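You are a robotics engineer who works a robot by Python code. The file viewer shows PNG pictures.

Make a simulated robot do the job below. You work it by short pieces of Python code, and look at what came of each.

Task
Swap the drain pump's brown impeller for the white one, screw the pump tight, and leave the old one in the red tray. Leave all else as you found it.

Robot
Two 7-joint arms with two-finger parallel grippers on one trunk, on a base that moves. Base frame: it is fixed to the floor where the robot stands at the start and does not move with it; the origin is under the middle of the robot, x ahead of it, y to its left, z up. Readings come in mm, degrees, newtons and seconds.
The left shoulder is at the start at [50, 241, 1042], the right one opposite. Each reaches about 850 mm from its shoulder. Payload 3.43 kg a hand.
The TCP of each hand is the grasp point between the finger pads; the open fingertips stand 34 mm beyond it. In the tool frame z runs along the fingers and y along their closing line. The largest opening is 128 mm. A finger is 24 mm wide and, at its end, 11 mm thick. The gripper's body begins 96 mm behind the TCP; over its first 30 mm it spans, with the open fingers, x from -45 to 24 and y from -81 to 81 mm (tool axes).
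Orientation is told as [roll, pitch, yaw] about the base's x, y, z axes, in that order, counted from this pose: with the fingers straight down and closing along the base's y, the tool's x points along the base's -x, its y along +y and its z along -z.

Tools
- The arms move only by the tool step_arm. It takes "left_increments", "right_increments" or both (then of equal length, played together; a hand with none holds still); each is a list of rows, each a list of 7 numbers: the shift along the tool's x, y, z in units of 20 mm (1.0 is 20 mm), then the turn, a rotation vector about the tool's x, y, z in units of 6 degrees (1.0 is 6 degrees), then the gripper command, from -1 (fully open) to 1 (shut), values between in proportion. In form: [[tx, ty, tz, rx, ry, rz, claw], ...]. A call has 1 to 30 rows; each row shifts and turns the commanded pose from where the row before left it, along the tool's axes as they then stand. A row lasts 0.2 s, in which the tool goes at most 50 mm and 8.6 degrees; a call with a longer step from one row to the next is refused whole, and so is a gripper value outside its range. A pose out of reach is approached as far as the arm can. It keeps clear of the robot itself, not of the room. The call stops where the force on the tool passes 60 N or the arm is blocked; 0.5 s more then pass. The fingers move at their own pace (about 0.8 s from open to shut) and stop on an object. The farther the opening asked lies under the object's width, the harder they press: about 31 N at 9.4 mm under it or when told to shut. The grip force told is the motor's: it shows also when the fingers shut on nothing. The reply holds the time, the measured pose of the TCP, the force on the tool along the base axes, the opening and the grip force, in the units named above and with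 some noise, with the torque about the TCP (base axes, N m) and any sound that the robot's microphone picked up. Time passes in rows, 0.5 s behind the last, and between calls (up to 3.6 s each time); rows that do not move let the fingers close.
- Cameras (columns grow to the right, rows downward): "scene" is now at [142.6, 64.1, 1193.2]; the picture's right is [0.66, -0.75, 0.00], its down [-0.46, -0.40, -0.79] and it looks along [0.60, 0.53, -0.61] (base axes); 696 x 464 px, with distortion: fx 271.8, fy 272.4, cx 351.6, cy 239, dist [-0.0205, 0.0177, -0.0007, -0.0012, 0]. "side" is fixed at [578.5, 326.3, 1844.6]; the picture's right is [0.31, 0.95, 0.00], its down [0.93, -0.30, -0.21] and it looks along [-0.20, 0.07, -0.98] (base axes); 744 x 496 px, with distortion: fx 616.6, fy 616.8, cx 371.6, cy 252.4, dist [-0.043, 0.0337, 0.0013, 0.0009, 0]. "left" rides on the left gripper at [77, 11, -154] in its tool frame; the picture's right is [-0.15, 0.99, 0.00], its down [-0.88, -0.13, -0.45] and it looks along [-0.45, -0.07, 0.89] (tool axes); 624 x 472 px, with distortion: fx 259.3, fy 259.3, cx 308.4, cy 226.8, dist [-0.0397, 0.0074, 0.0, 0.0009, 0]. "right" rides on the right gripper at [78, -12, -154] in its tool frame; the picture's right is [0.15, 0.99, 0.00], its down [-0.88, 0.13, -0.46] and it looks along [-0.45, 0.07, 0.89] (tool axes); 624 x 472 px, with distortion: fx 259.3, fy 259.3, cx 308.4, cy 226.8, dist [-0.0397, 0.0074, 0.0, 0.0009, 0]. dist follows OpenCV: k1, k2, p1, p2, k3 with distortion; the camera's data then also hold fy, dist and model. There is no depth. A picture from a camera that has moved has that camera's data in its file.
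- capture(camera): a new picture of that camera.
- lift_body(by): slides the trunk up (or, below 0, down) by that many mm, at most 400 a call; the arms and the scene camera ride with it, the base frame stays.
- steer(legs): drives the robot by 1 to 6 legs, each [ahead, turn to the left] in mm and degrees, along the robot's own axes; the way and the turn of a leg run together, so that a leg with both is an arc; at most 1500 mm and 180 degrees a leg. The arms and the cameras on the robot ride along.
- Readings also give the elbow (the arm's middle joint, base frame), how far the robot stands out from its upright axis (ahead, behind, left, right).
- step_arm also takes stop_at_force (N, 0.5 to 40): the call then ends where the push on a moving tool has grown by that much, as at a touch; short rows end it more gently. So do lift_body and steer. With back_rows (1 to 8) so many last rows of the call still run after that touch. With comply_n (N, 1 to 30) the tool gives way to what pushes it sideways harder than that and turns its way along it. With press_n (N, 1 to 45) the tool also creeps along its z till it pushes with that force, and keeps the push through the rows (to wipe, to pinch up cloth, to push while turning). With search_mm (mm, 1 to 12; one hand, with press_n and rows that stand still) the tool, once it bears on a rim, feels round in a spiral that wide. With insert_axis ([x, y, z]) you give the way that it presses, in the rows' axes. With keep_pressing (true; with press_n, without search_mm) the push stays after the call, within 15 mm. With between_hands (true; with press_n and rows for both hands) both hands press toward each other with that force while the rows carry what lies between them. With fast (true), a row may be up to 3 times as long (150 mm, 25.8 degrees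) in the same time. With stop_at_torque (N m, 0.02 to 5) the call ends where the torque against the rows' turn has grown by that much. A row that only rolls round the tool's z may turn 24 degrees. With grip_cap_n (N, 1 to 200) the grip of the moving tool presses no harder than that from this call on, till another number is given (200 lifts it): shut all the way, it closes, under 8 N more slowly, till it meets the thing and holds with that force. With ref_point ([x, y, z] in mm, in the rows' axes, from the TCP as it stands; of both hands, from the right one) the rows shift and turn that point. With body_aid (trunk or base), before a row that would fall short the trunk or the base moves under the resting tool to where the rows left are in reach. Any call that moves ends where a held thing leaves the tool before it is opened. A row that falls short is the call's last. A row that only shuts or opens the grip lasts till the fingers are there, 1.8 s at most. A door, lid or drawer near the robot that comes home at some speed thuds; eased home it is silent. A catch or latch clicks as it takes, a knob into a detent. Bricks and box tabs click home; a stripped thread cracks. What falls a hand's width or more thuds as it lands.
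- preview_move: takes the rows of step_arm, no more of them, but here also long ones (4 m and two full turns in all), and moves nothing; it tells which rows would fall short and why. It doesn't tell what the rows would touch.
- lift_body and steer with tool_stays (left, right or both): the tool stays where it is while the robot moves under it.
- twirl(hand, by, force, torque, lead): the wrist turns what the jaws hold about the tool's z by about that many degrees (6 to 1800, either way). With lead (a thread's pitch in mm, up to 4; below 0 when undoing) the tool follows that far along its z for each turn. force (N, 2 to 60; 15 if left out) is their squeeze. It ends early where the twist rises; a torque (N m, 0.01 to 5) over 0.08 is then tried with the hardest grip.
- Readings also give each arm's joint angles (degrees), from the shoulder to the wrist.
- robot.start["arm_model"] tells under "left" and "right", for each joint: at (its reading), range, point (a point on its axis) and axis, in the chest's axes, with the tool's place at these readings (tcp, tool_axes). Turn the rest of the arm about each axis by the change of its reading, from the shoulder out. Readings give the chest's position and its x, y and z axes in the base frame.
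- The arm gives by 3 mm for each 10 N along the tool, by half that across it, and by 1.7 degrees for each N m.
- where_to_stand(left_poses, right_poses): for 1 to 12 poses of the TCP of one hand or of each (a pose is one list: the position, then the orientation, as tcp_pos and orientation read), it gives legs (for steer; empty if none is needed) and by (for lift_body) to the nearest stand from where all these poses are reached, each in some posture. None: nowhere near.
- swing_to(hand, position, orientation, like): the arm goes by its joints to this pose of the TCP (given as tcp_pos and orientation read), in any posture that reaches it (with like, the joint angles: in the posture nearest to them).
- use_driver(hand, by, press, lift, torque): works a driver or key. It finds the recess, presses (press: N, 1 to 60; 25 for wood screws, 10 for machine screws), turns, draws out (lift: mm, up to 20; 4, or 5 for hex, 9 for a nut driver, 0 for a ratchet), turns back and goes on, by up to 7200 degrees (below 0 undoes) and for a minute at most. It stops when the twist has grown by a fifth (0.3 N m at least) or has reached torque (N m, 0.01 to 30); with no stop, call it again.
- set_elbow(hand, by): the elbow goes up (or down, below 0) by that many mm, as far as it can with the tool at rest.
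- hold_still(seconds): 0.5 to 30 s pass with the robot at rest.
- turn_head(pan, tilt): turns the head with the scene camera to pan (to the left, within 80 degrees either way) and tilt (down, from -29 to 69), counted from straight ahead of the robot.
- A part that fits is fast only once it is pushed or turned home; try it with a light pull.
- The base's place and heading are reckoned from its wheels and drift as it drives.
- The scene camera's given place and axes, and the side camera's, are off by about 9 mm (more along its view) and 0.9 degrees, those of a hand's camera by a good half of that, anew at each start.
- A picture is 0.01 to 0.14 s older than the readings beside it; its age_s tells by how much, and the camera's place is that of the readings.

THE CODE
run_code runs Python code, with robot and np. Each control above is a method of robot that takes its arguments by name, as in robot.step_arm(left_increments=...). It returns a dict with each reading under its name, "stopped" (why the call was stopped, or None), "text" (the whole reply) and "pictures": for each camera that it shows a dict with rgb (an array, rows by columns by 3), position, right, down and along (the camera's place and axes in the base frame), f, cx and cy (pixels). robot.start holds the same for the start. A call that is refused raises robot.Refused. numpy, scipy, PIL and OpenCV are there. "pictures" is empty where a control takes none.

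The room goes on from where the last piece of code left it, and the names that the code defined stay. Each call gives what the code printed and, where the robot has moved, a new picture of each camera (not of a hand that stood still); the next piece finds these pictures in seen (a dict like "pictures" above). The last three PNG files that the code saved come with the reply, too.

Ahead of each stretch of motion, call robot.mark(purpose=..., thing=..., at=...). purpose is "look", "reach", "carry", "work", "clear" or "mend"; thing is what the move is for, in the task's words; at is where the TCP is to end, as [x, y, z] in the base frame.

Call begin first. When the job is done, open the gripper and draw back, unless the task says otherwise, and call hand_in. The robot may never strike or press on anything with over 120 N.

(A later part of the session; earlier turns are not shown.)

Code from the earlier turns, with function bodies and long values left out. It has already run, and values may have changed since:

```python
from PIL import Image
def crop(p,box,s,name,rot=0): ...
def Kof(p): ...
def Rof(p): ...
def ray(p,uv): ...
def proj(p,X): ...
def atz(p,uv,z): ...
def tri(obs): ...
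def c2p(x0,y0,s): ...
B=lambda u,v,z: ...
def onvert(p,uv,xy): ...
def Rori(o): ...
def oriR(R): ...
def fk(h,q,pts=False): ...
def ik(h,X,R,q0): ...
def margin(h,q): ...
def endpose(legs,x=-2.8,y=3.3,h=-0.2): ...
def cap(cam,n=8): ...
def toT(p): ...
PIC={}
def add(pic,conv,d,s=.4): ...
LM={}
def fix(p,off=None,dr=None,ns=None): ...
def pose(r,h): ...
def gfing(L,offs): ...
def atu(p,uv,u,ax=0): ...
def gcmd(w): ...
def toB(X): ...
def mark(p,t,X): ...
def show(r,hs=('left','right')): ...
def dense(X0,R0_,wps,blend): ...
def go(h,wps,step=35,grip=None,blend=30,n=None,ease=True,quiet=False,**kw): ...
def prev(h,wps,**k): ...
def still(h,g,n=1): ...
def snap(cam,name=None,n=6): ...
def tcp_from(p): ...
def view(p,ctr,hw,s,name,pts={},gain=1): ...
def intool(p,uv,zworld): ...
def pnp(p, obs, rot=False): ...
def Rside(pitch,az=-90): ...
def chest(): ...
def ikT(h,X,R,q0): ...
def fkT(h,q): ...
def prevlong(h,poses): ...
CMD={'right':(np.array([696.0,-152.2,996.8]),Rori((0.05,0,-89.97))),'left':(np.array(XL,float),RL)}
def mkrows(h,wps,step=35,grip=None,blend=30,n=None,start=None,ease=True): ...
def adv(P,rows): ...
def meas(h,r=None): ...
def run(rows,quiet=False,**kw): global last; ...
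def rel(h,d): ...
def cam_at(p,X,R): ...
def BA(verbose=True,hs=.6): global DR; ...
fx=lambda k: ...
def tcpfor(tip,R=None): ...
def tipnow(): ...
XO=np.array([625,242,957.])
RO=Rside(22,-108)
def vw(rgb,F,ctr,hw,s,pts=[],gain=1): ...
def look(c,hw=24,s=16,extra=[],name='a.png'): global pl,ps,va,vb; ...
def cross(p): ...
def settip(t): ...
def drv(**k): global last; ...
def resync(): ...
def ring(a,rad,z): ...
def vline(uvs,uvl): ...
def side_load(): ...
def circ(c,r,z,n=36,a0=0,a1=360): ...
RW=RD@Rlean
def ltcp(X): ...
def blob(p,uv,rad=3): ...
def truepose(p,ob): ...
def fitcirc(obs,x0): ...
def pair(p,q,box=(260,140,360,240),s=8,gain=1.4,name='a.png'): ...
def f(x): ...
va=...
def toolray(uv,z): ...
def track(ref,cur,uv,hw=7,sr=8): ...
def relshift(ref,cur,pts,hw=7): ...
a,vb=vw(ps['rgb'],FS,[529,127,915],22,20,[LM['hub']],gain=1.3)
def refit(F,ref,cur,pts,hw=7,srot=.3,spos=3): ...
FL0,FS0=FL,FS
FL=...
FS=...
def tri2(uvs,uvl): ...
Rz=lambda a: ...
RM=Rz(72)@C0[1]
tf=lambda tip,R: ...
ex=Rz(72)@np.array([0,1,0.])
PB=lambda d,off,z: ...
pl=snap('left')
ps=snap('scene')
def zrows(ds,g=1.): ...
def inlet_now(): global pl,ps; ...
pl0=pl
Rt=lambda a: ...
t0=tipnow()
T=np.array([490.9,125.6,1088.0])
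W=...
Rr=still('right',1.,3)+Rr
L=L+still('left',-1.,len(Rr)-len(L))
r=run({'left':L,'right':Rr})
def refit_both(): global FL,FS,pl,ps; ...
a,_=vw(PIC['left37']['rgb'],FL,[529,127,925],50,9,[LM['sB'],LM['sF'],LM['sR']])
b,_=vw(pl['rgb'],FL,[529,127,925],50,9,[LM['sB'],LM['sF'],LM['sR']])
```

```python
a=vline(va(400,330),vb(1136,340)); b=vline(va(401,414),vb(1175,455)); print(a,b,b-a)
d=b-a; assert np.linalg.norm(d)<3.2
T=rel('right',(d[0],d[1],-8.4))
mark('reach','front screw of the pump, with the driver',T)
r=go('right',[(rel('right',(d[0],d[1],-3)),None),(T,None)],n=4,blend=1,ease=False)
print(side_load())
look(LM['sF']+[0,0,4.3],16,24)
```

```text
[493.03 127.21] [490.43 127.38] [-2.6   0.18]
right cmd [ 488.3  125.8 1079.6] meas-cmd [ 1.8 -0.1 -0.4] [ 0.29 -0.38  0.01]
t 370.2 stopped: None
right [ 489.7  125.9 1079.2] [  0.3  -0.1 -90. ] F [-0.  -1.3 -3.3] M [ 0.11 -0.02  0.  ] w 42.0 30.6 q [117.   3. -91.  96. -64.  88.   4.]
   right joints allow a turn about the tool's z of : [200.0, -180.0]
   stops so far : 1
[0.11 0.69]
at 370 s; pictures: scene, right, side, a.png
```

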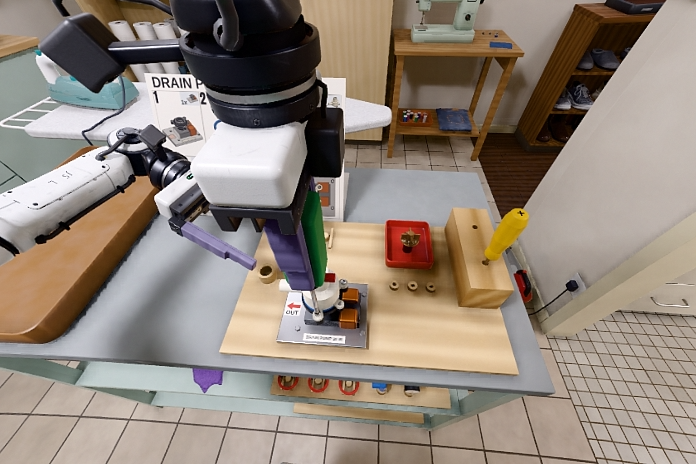

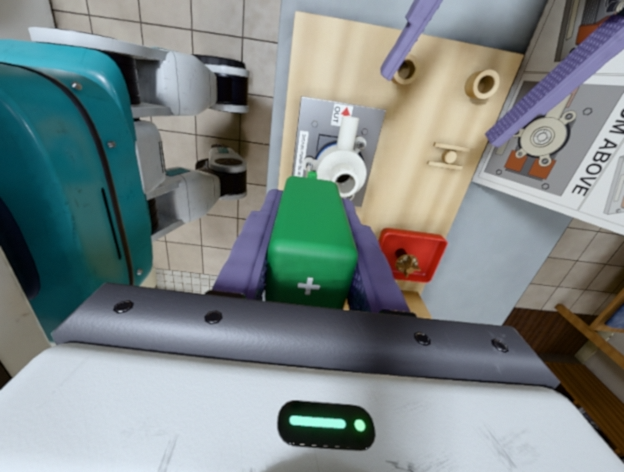

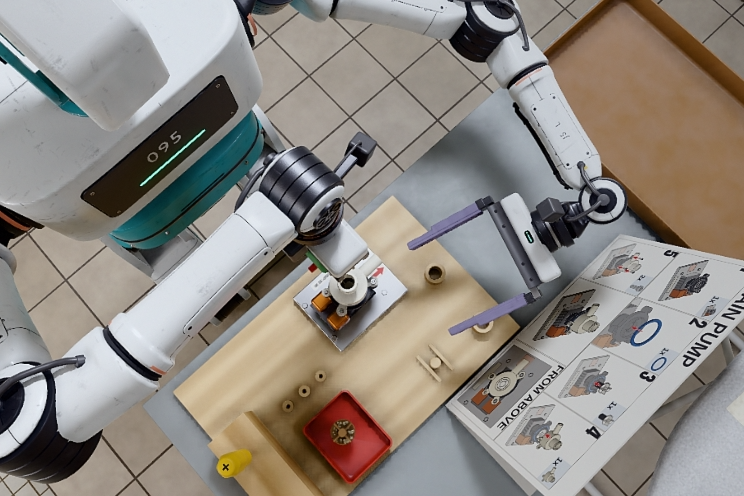

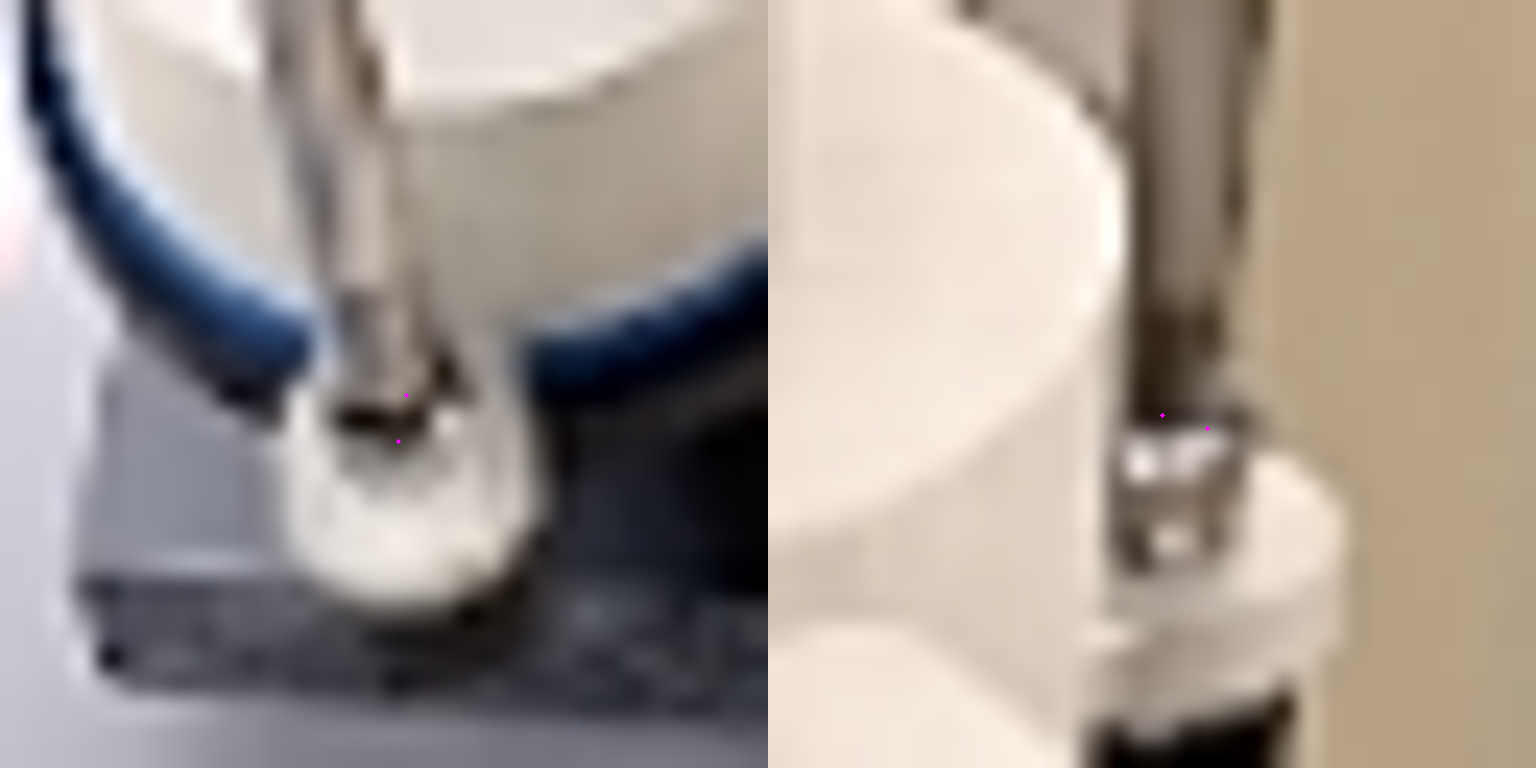

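```python
C0=(CMD['right'][0].copy(),CMD['right'][1].copy())
mark('work','front screw of the pump: screw tight',rel('right',(0,0,-5)))
r=run({'right':still('right',1.,20)},press_n=16)
print(side_load(),CMD['right'][0])
look(LM['sF'],16,24)
def cmp7():
    a,_=vw(PIC['left7']['rgb'],FL0,[529,127,925],50,9,[LM['sB'],LM['sF'],LM['sR'],LM['inlet']]); b,_=vw(pl['rgb'],FL,[529,127,925],50,9,[LM['sB'],LM['sF'],LM['sR'],LM['inlet']]); Image.fromarray(np.hstack([a,b])).save('b.png')
cmp7()
```

```text
t 374.4 stopped: None
right [ 489.   126.6 1074.9] [  0.5  -0.1 -88.7] F [-2.1 -0.5 15.4] M [ 0.07 -0.04  0.54] w 42.0 29.9 q [116.   3. -91.  97. -65.  88.   3.]
   left_mean force : [-0.01, -0.04, -0.02]
   right_mean force : [-0.45, -0.21, 11.16]
   right joints allow a turn about the tool's z of : [200.0, -180.0]
   heard : click
   stops so far : 1
[0.26 0.42] [ 489.68  126.46 1074.14]
at 374 s; pictures: scene, right, side, a.png, b.png
```

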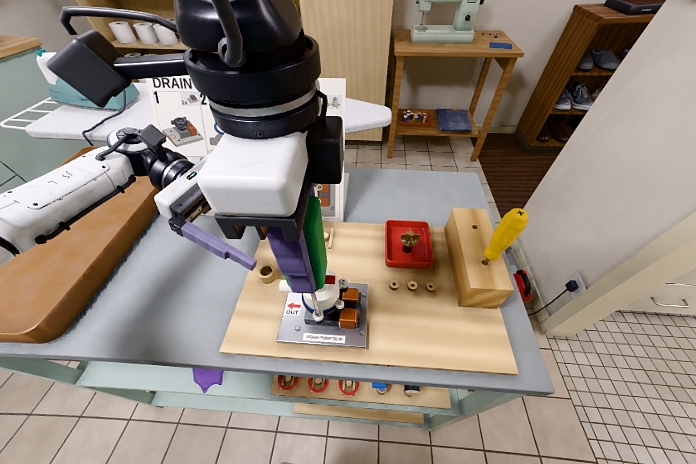

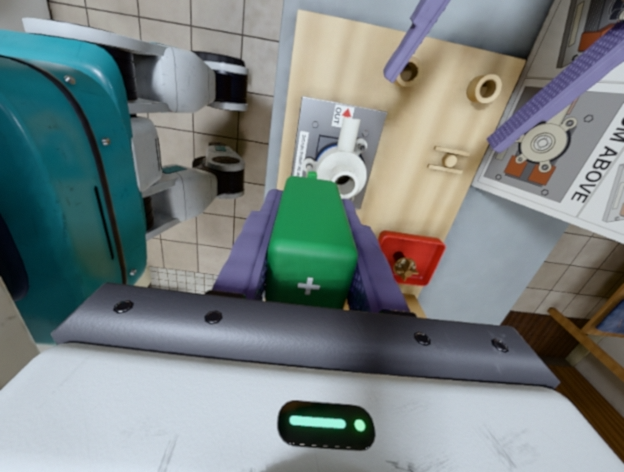

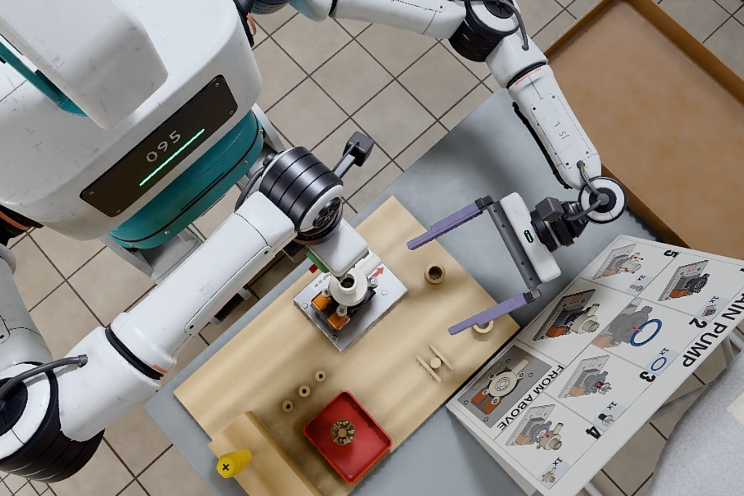

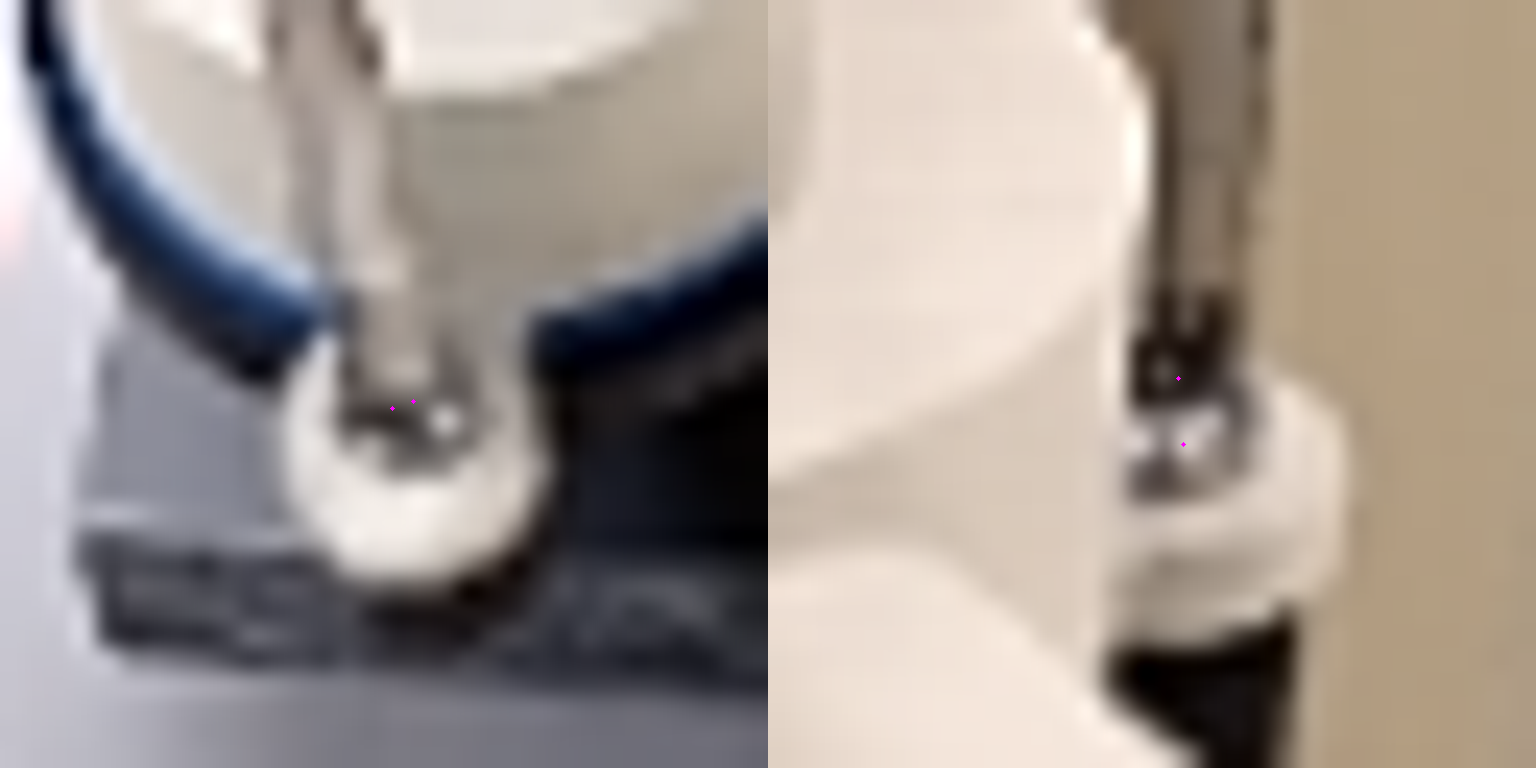

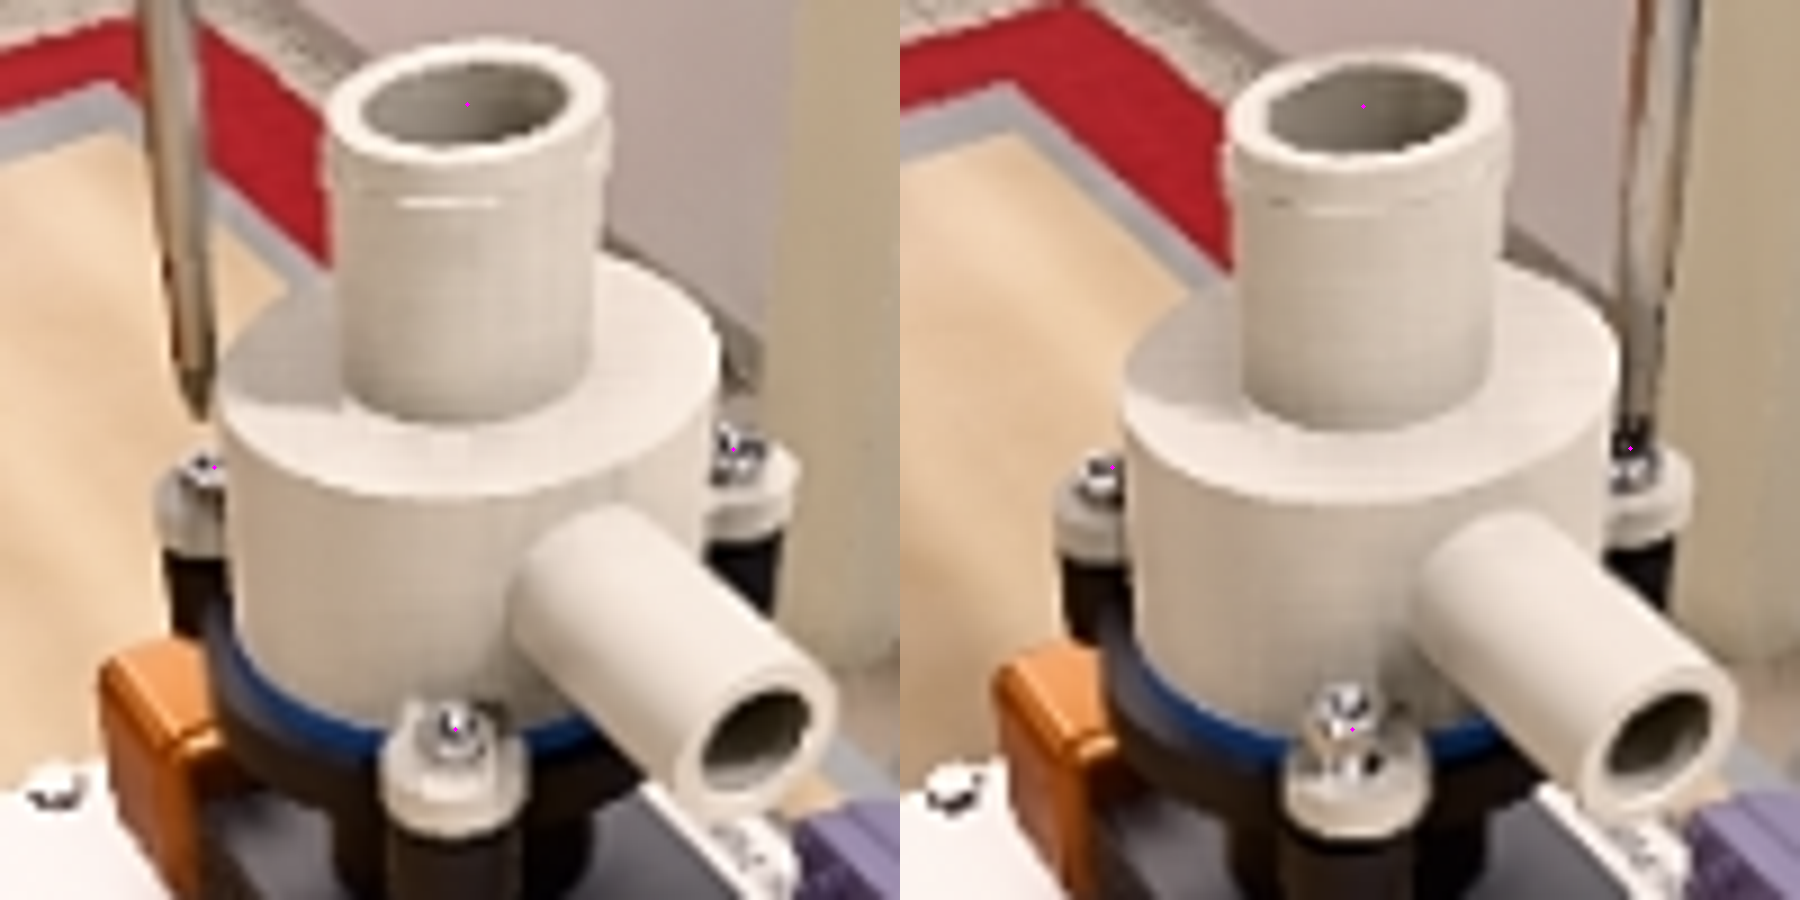

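```python
CMD['right']=(np.array([C0[0][0],C0[0][1],1067.0]),C0[1])
T=np.array([545.6,159.3,1088.3]); o=np.array([-1.8,0,0])
W=[(rel('right',(0,0,18)),RW),(tcpfor(ring(160,46,952))+o,RW),(tcpfor(ring(120,49,958))+o,RW),(tcpfor(ring(85,47,957))+o,RW),(T+[1,1.5,24],RW),(T,RW)]
mark('reach','back screw of the pump, with the driver',T)
r=go('right',W,n=11,blend=10)
refit_both(); look(LM['sB']+[0,0,4.3],16,24)
pr=snap('right'); view(pr,(308,165),20,20,'b.png')
```

```text
right cmd [ 545.6  159.3 1088.3] meas-cmd [ 1.  -0.6  0.1] [ 0.13 -0.32 -0.  ]
t 377.1 stopped: None
right [ 547.1  158.3 1088.5] [  0.2  -0.2 -90.1] F [-0.5  1.  -3.3] M [ 0.   -0.02  0.02] w 42.0 31.3 q [114.  -4. -92.  78. -66.  92.  -7.]
   right joints allow a turn about the tool's z of : [200.0, -170.0]
   stops so far : 1
['[ 1.    0.92 -1.51 -0.46 -0.05  0.07] 1.0343062186730663', '[ 1.38  0.03 -2.26  0.02  0.06 -0.11] 1.0316979793971086']
b.png c2p (288, 145, 20)
at 377 s; pictures: scene, right, side, a.png, b.png
```

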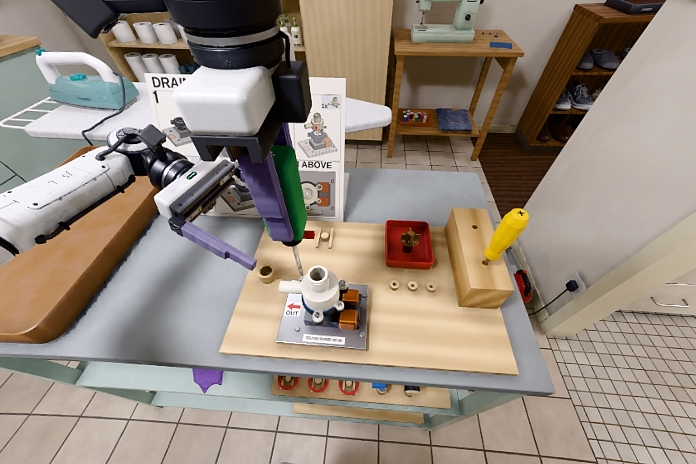

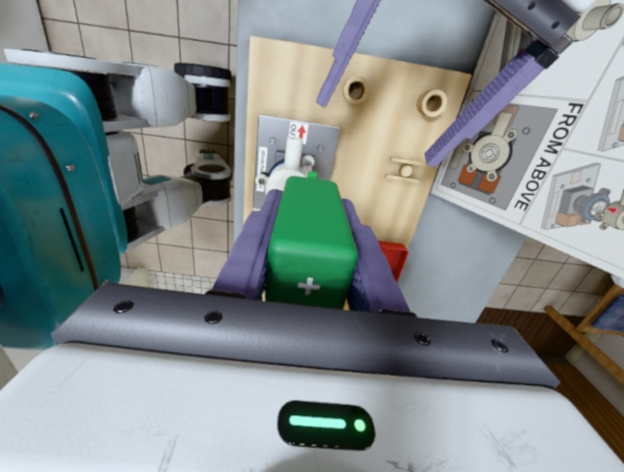

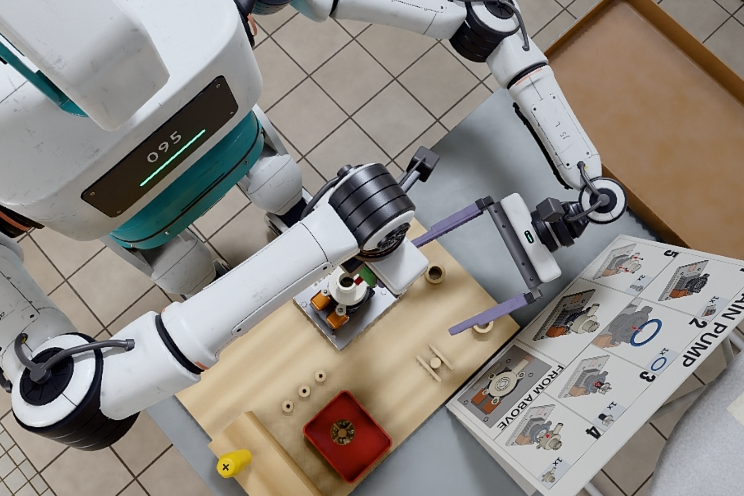

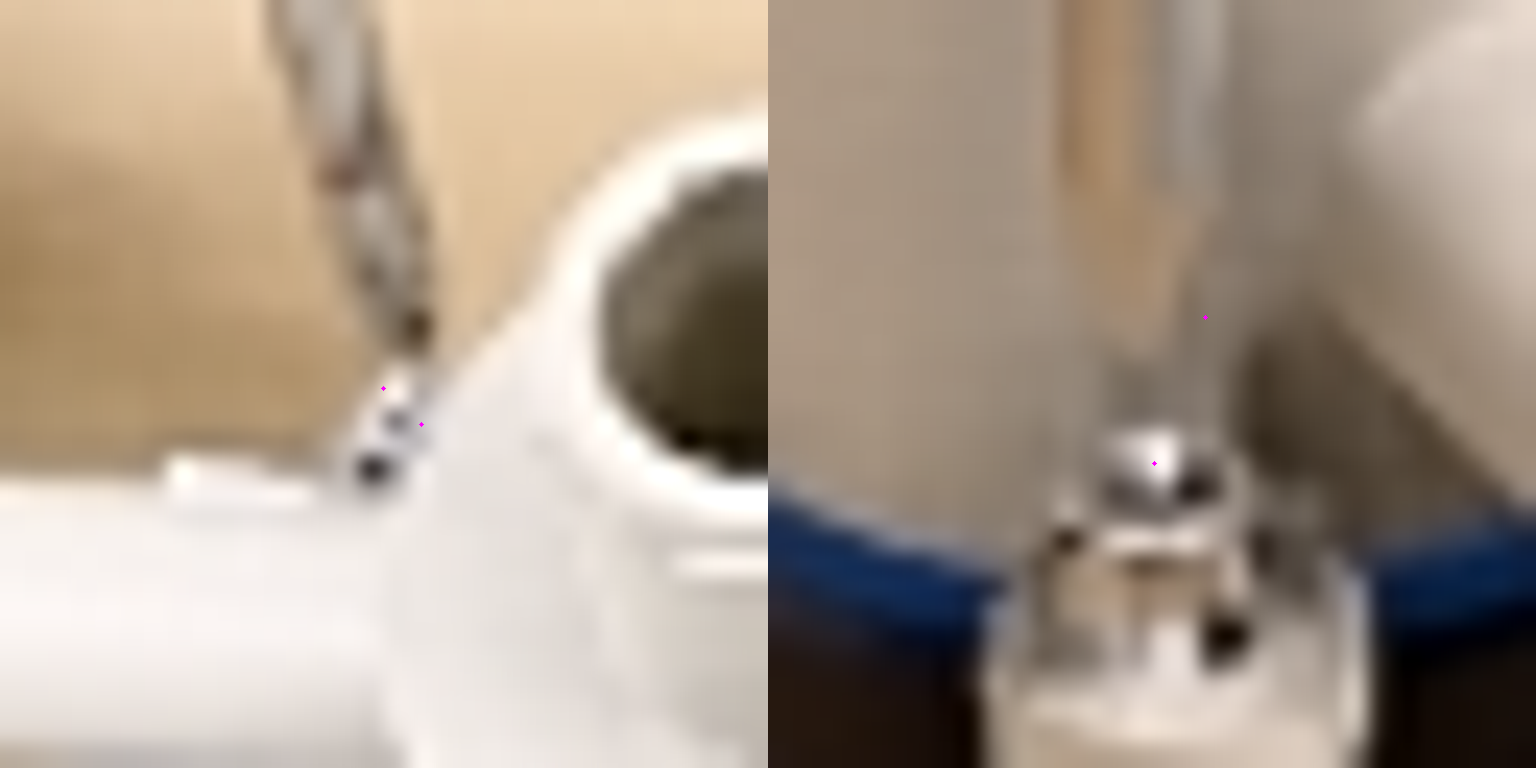

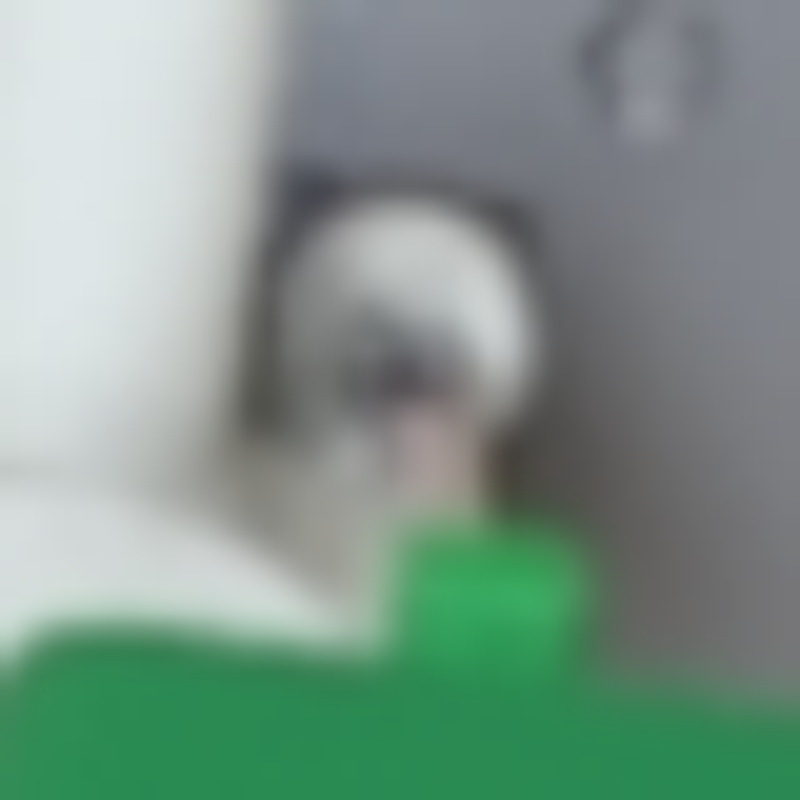

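```python
a=vline(va(417,348),vb(1137,340)); b=vline(va(418,428),vb(1157,478)); print(a,b,b-a)
d=b-a; assert np.linalg.norm(d)<2.5
T=rel('right',(d[0],d[1],-8.8))
mark('reach','back screw of the pump, with the driver',T)
r=go('right',[(rel('right',(d[0],d[1],-3)),None),(T,None)],n=4,blend=1,ease=False)
print(side_load())
look(LM['sB']+[0,0,4.3],16,24)
```

```text
[547.94 158.98] [547.73 160.34] [-0.2   1.36]
right cmd [ 545.4  160.7 1079.5] meas-cmd [2.  0.  2.2] [ 0.18 -0.43 -0.  ]
t 378.1 stopped: None
right [ 546.3  160.3 1082.5] [  0.3  -0.2 -90.1] F [ 0.4 -0.1 -1.3] M [ 0.02 -0.01  0.  ] w 42.0 31.1 q [114.  -4. -92.  78. -66.  91.  -6.]
   right joints allow a turn about the tool's z of : [200.0, -170.0]
   stops so far : 1
[0.05 0.11]
at 378 s; pictures: scene, right, side, a.png
```

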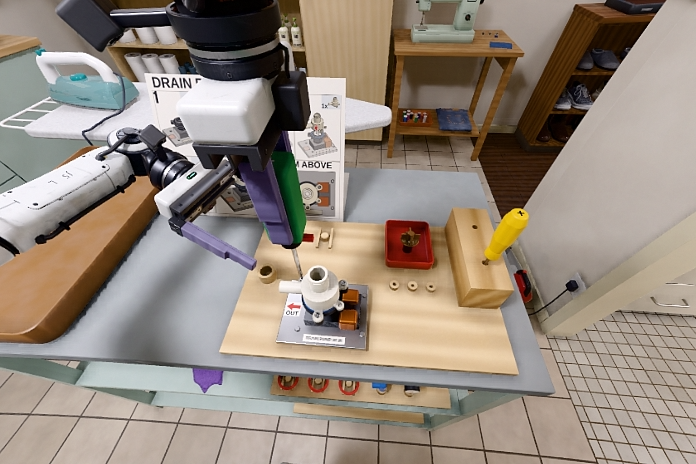

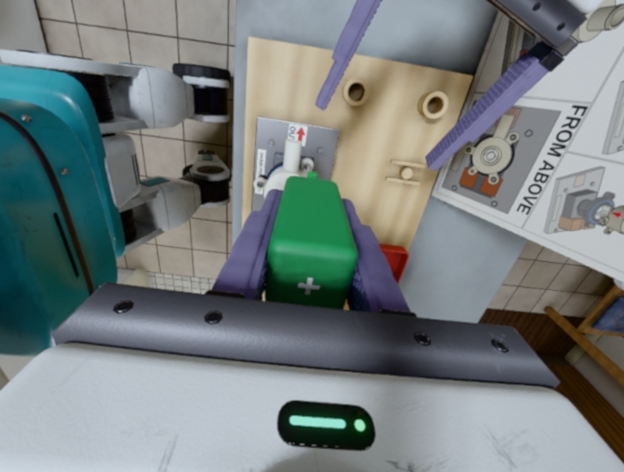

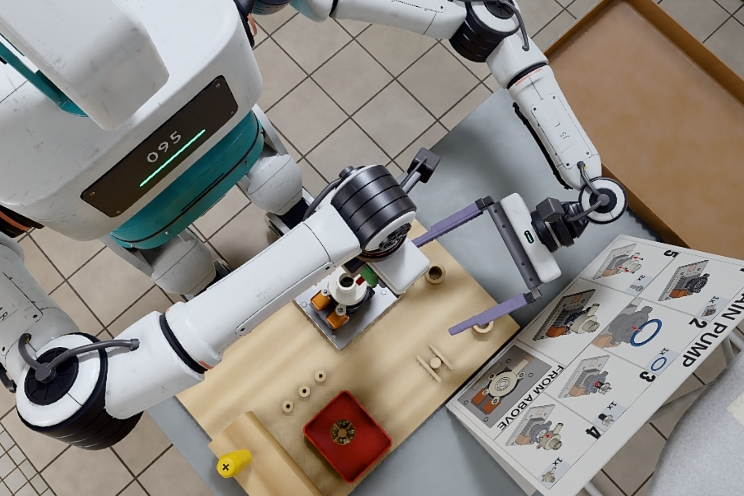

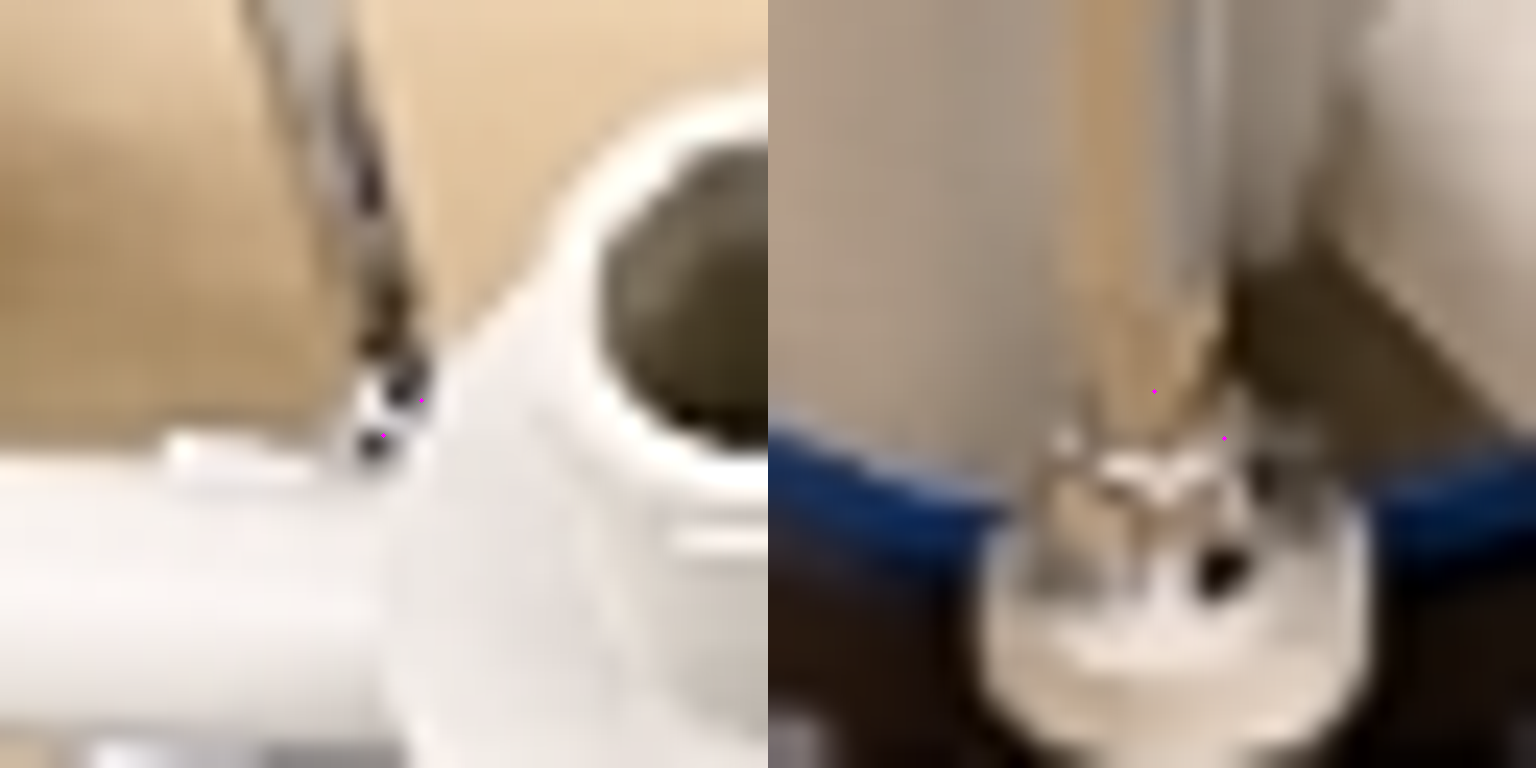

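```python
C0=(CMD['right'][0].copy(),CMD['right'][1].copy())
mark('work','back screw of the pump: screw tight',rel('right',(0,0,-5)))
r=run({'right':still('right',1.,20)},press_n=16)
print(side_load(),CMD['right'][0])
refit_both(); look(LM['sB'],16,24); cmp7()
```

```text
t 382.6 stopped: None
right [ 545.6  161.  1074.8] [  0.2  -0.7 -89.1] F [ 0.2 -1.1 12.2] M [-0.32  0.16  0.55] w 42.0 31.0 q [113.  -4. -93.  78. -67.  91.  -7.]
   left_mean force : [-0.12, -0.07, -0.02]
   right_mean force : [-0.17, -1.91, 10.88]
   right joints allow a turn about the tool's z of : [190.0, -170.0]
   stops so far : 1
[-0.98 -1.99] [ 546.19  160.12 1074.53]
['[ 0.31  0.35 -0.63 -0.39 -0.11  0.05] 0.9067960592687996', '[ 1.22 -0.01 -1.65  0.01  0.11 -0.14] 1.193143591915316']
at 383 s; pictures: scene, right, side, a.png, b.png
```

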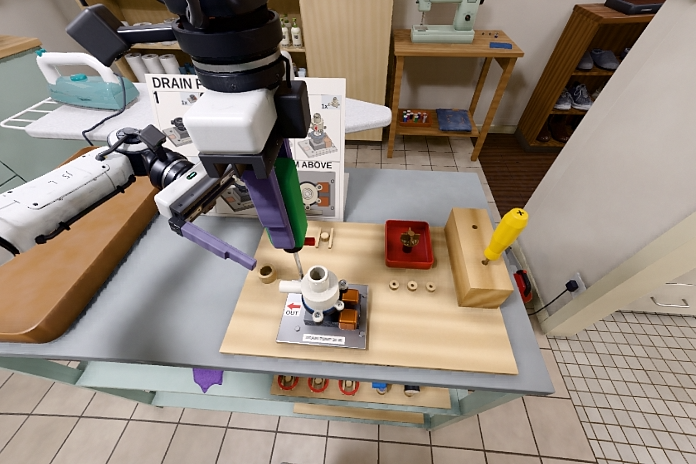

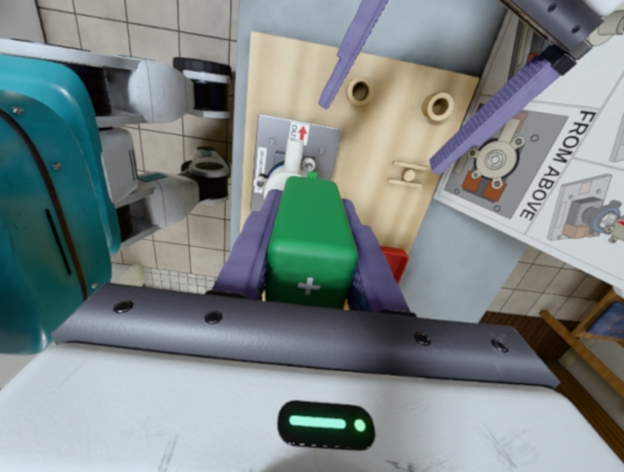

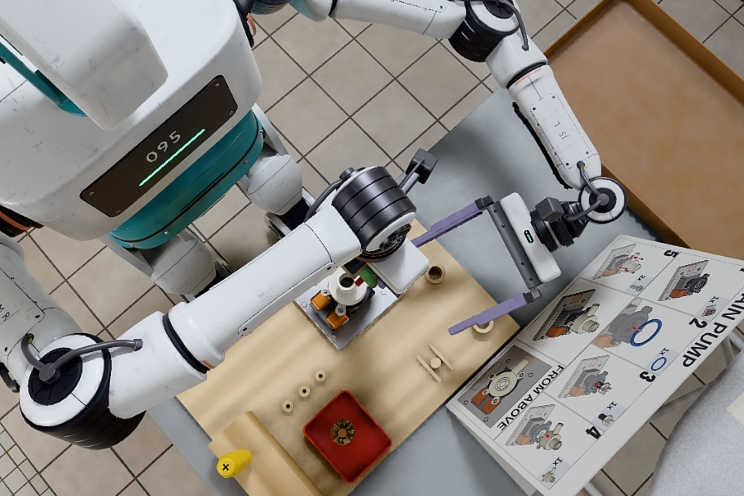

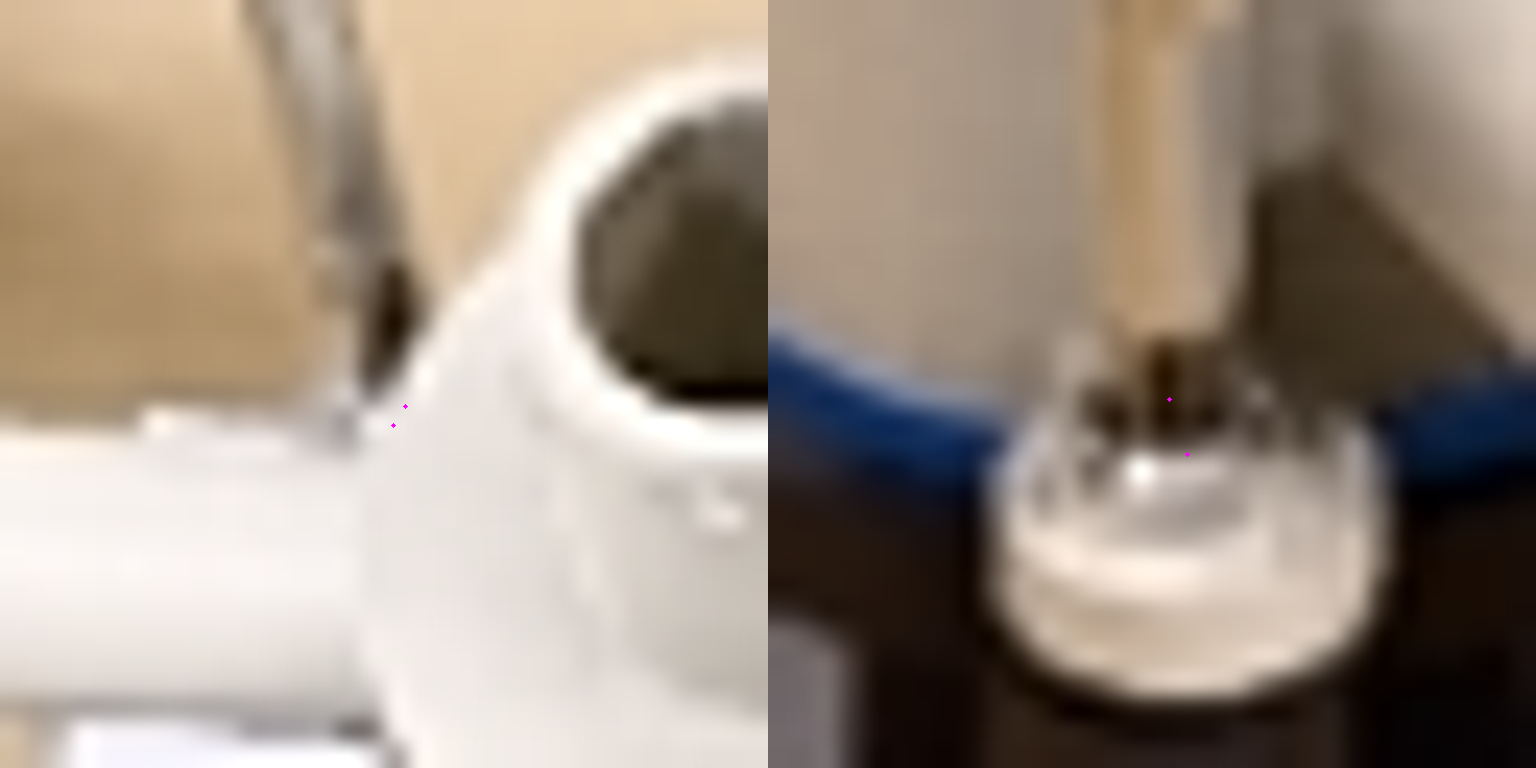

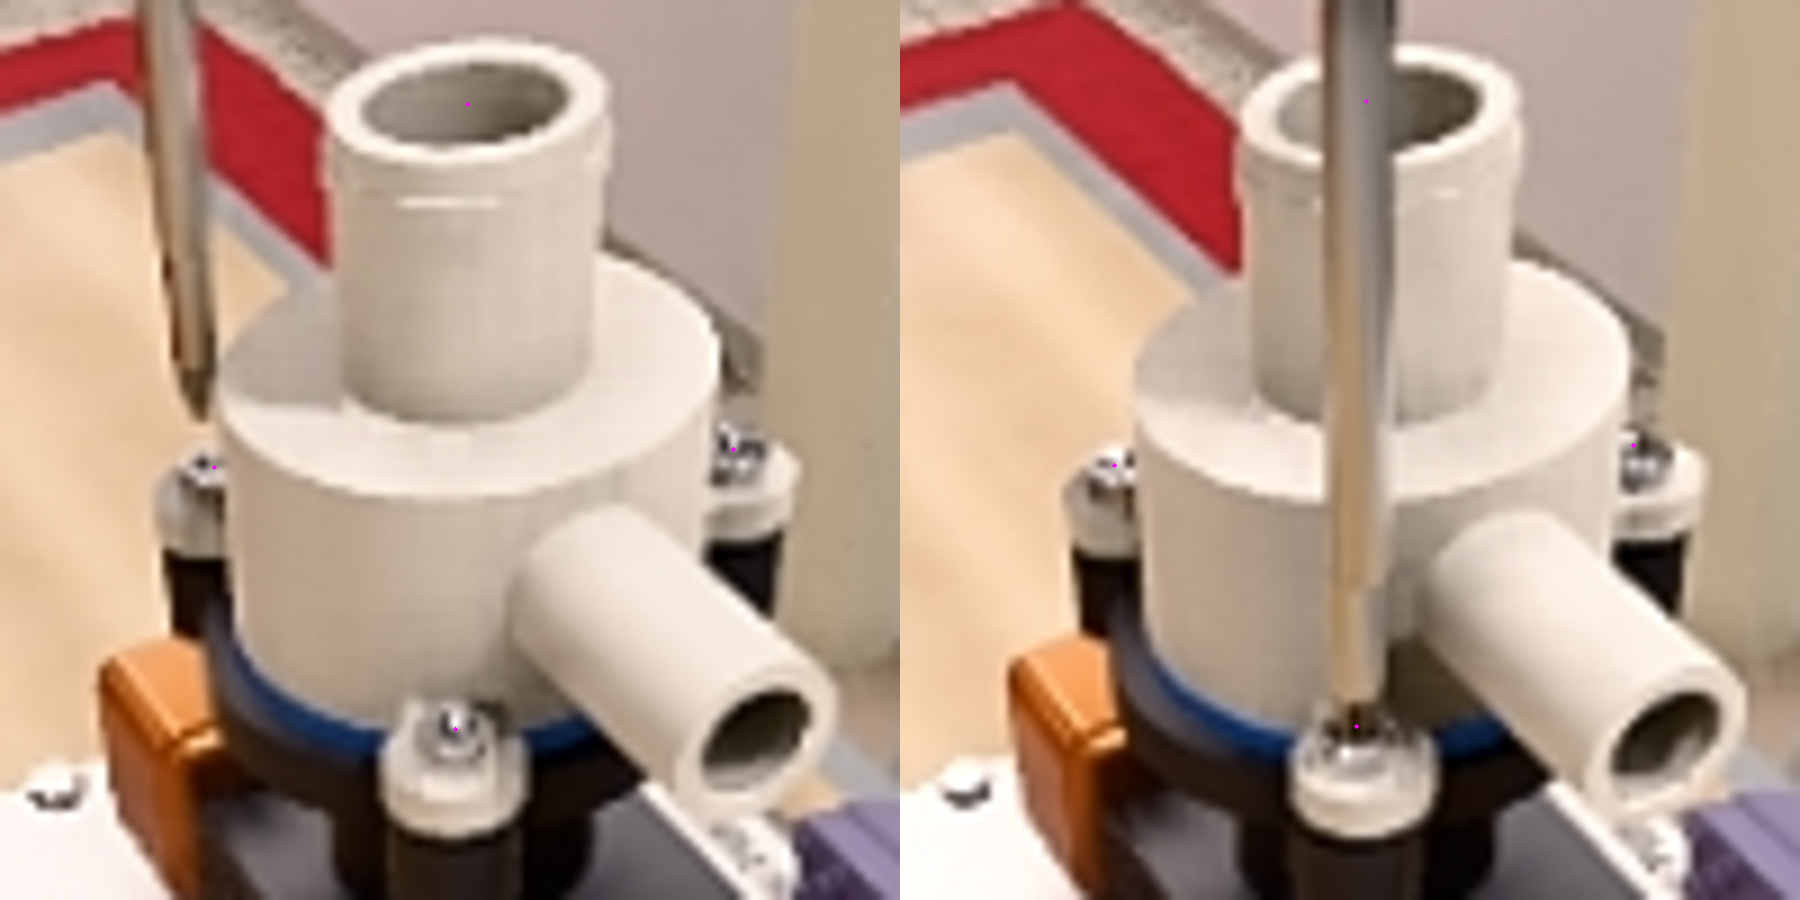

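```python
r=robot.hold_still(seconds=.5); last=r; show(r,['right']); print(meas('right')[0],side_load())
```

```text
t 383.4 stopped: None
right [ 545.4  161.  1074.8] [  0.2  -0.8 -88.2] F [-1.1 -1.7 12.5] M [-0.29  0.19  0.86] w 42.0 31.0 q [113.  -4. -92.  78. -67.  91.  -8.]
   left_mean force : [0.06, 0.06, 0.02]
   right_mean force : [0.74, -1.74, 12.85]
   stops so far : 1
[ 545.55  159.57 1074.38] [-1.15 -1.78]
at 383 s; pictures: scene, side
```

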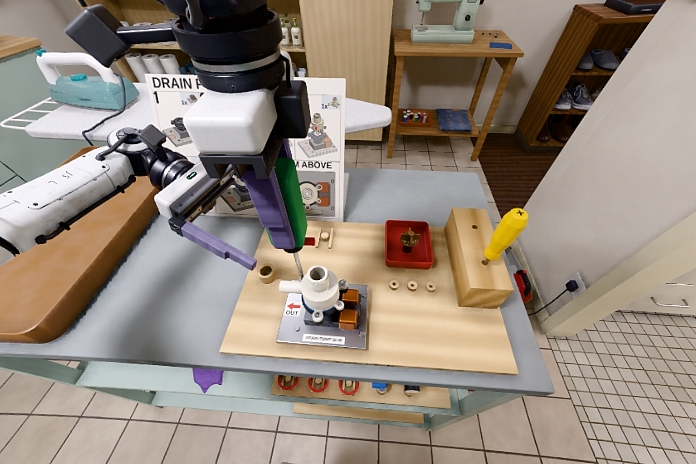

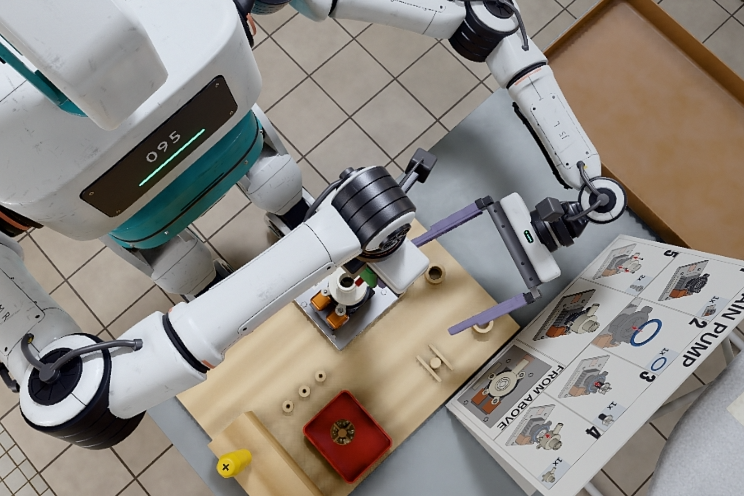

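```python
r=robot.hold_still(seconds=.5); last=r; show(r,['right']); print(meas('right')[0],side_load())
```

```text
t 383.9 stopped: None
right [ 545.3  160.8 1074.8] [  0.2  -0.7 -88.2] F [ 1.2 -2.2 13.5] M [-0.7  -0.03  0.89] w 42.0 31.1 q [113.  -4. -92.  78. -67.  91.  -8.]
   left_mean force : [-0.25, 0.21, -0.03]
   right_mean force : [-0.01, -1.92, 12.27]
   stops so far : 1
[ 545.54  159.38 1074.35] [ 0.2 -4.3]
at 384 s; pictures: scene, side
```

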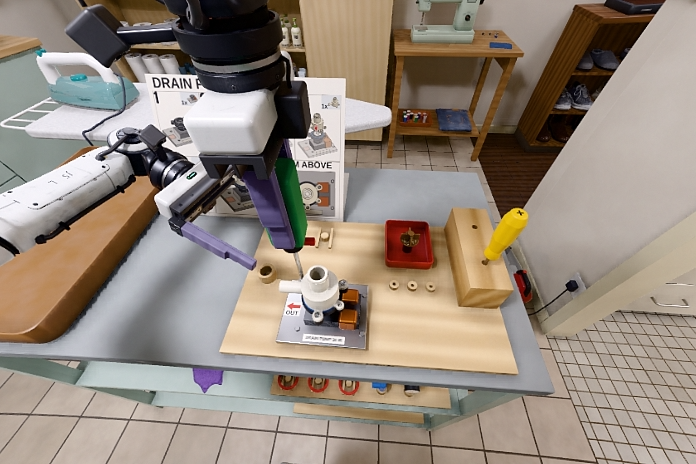

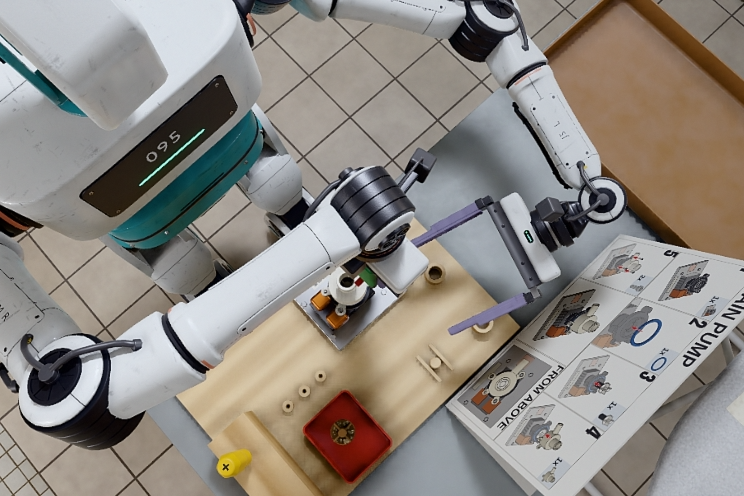

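```python
p1=snap('left')
r=robot.hold_still(seconds=.5); last=r; show(r,['right']); print(meas('right')[0],side_load())
p2=snap('left')
Image.fromarray(np.hstack([vw(p_['rgb'],FL,LM['sB']+[0,0,4],16,16)[0] for p_ in(pl,p1,p2)])).save('a.png'); print(cross(snap('right')))
```

```text
t 384.4 stopped: None
right [ 545.5  160.8 1074.8] [  0.2  -0.7 -88.2] F [-0.7 -3.1 13.7] M [-0.33  0.11  0.83] w 42.0 30.9 q [113.  -4. -92.  78. -67.  91.  -8.]
   left_mean force : [0.33, 0.2, 0.0]
   right_mean force : [0.38, -2.41, 12.88]
   stops so far : 1
[ 545.54  159.48 1074.39] [-0.65 -2.01]
[309.31 280.77 170.71 311.6  176.43]
at 384 s; pictures: scene, side, a.png
```

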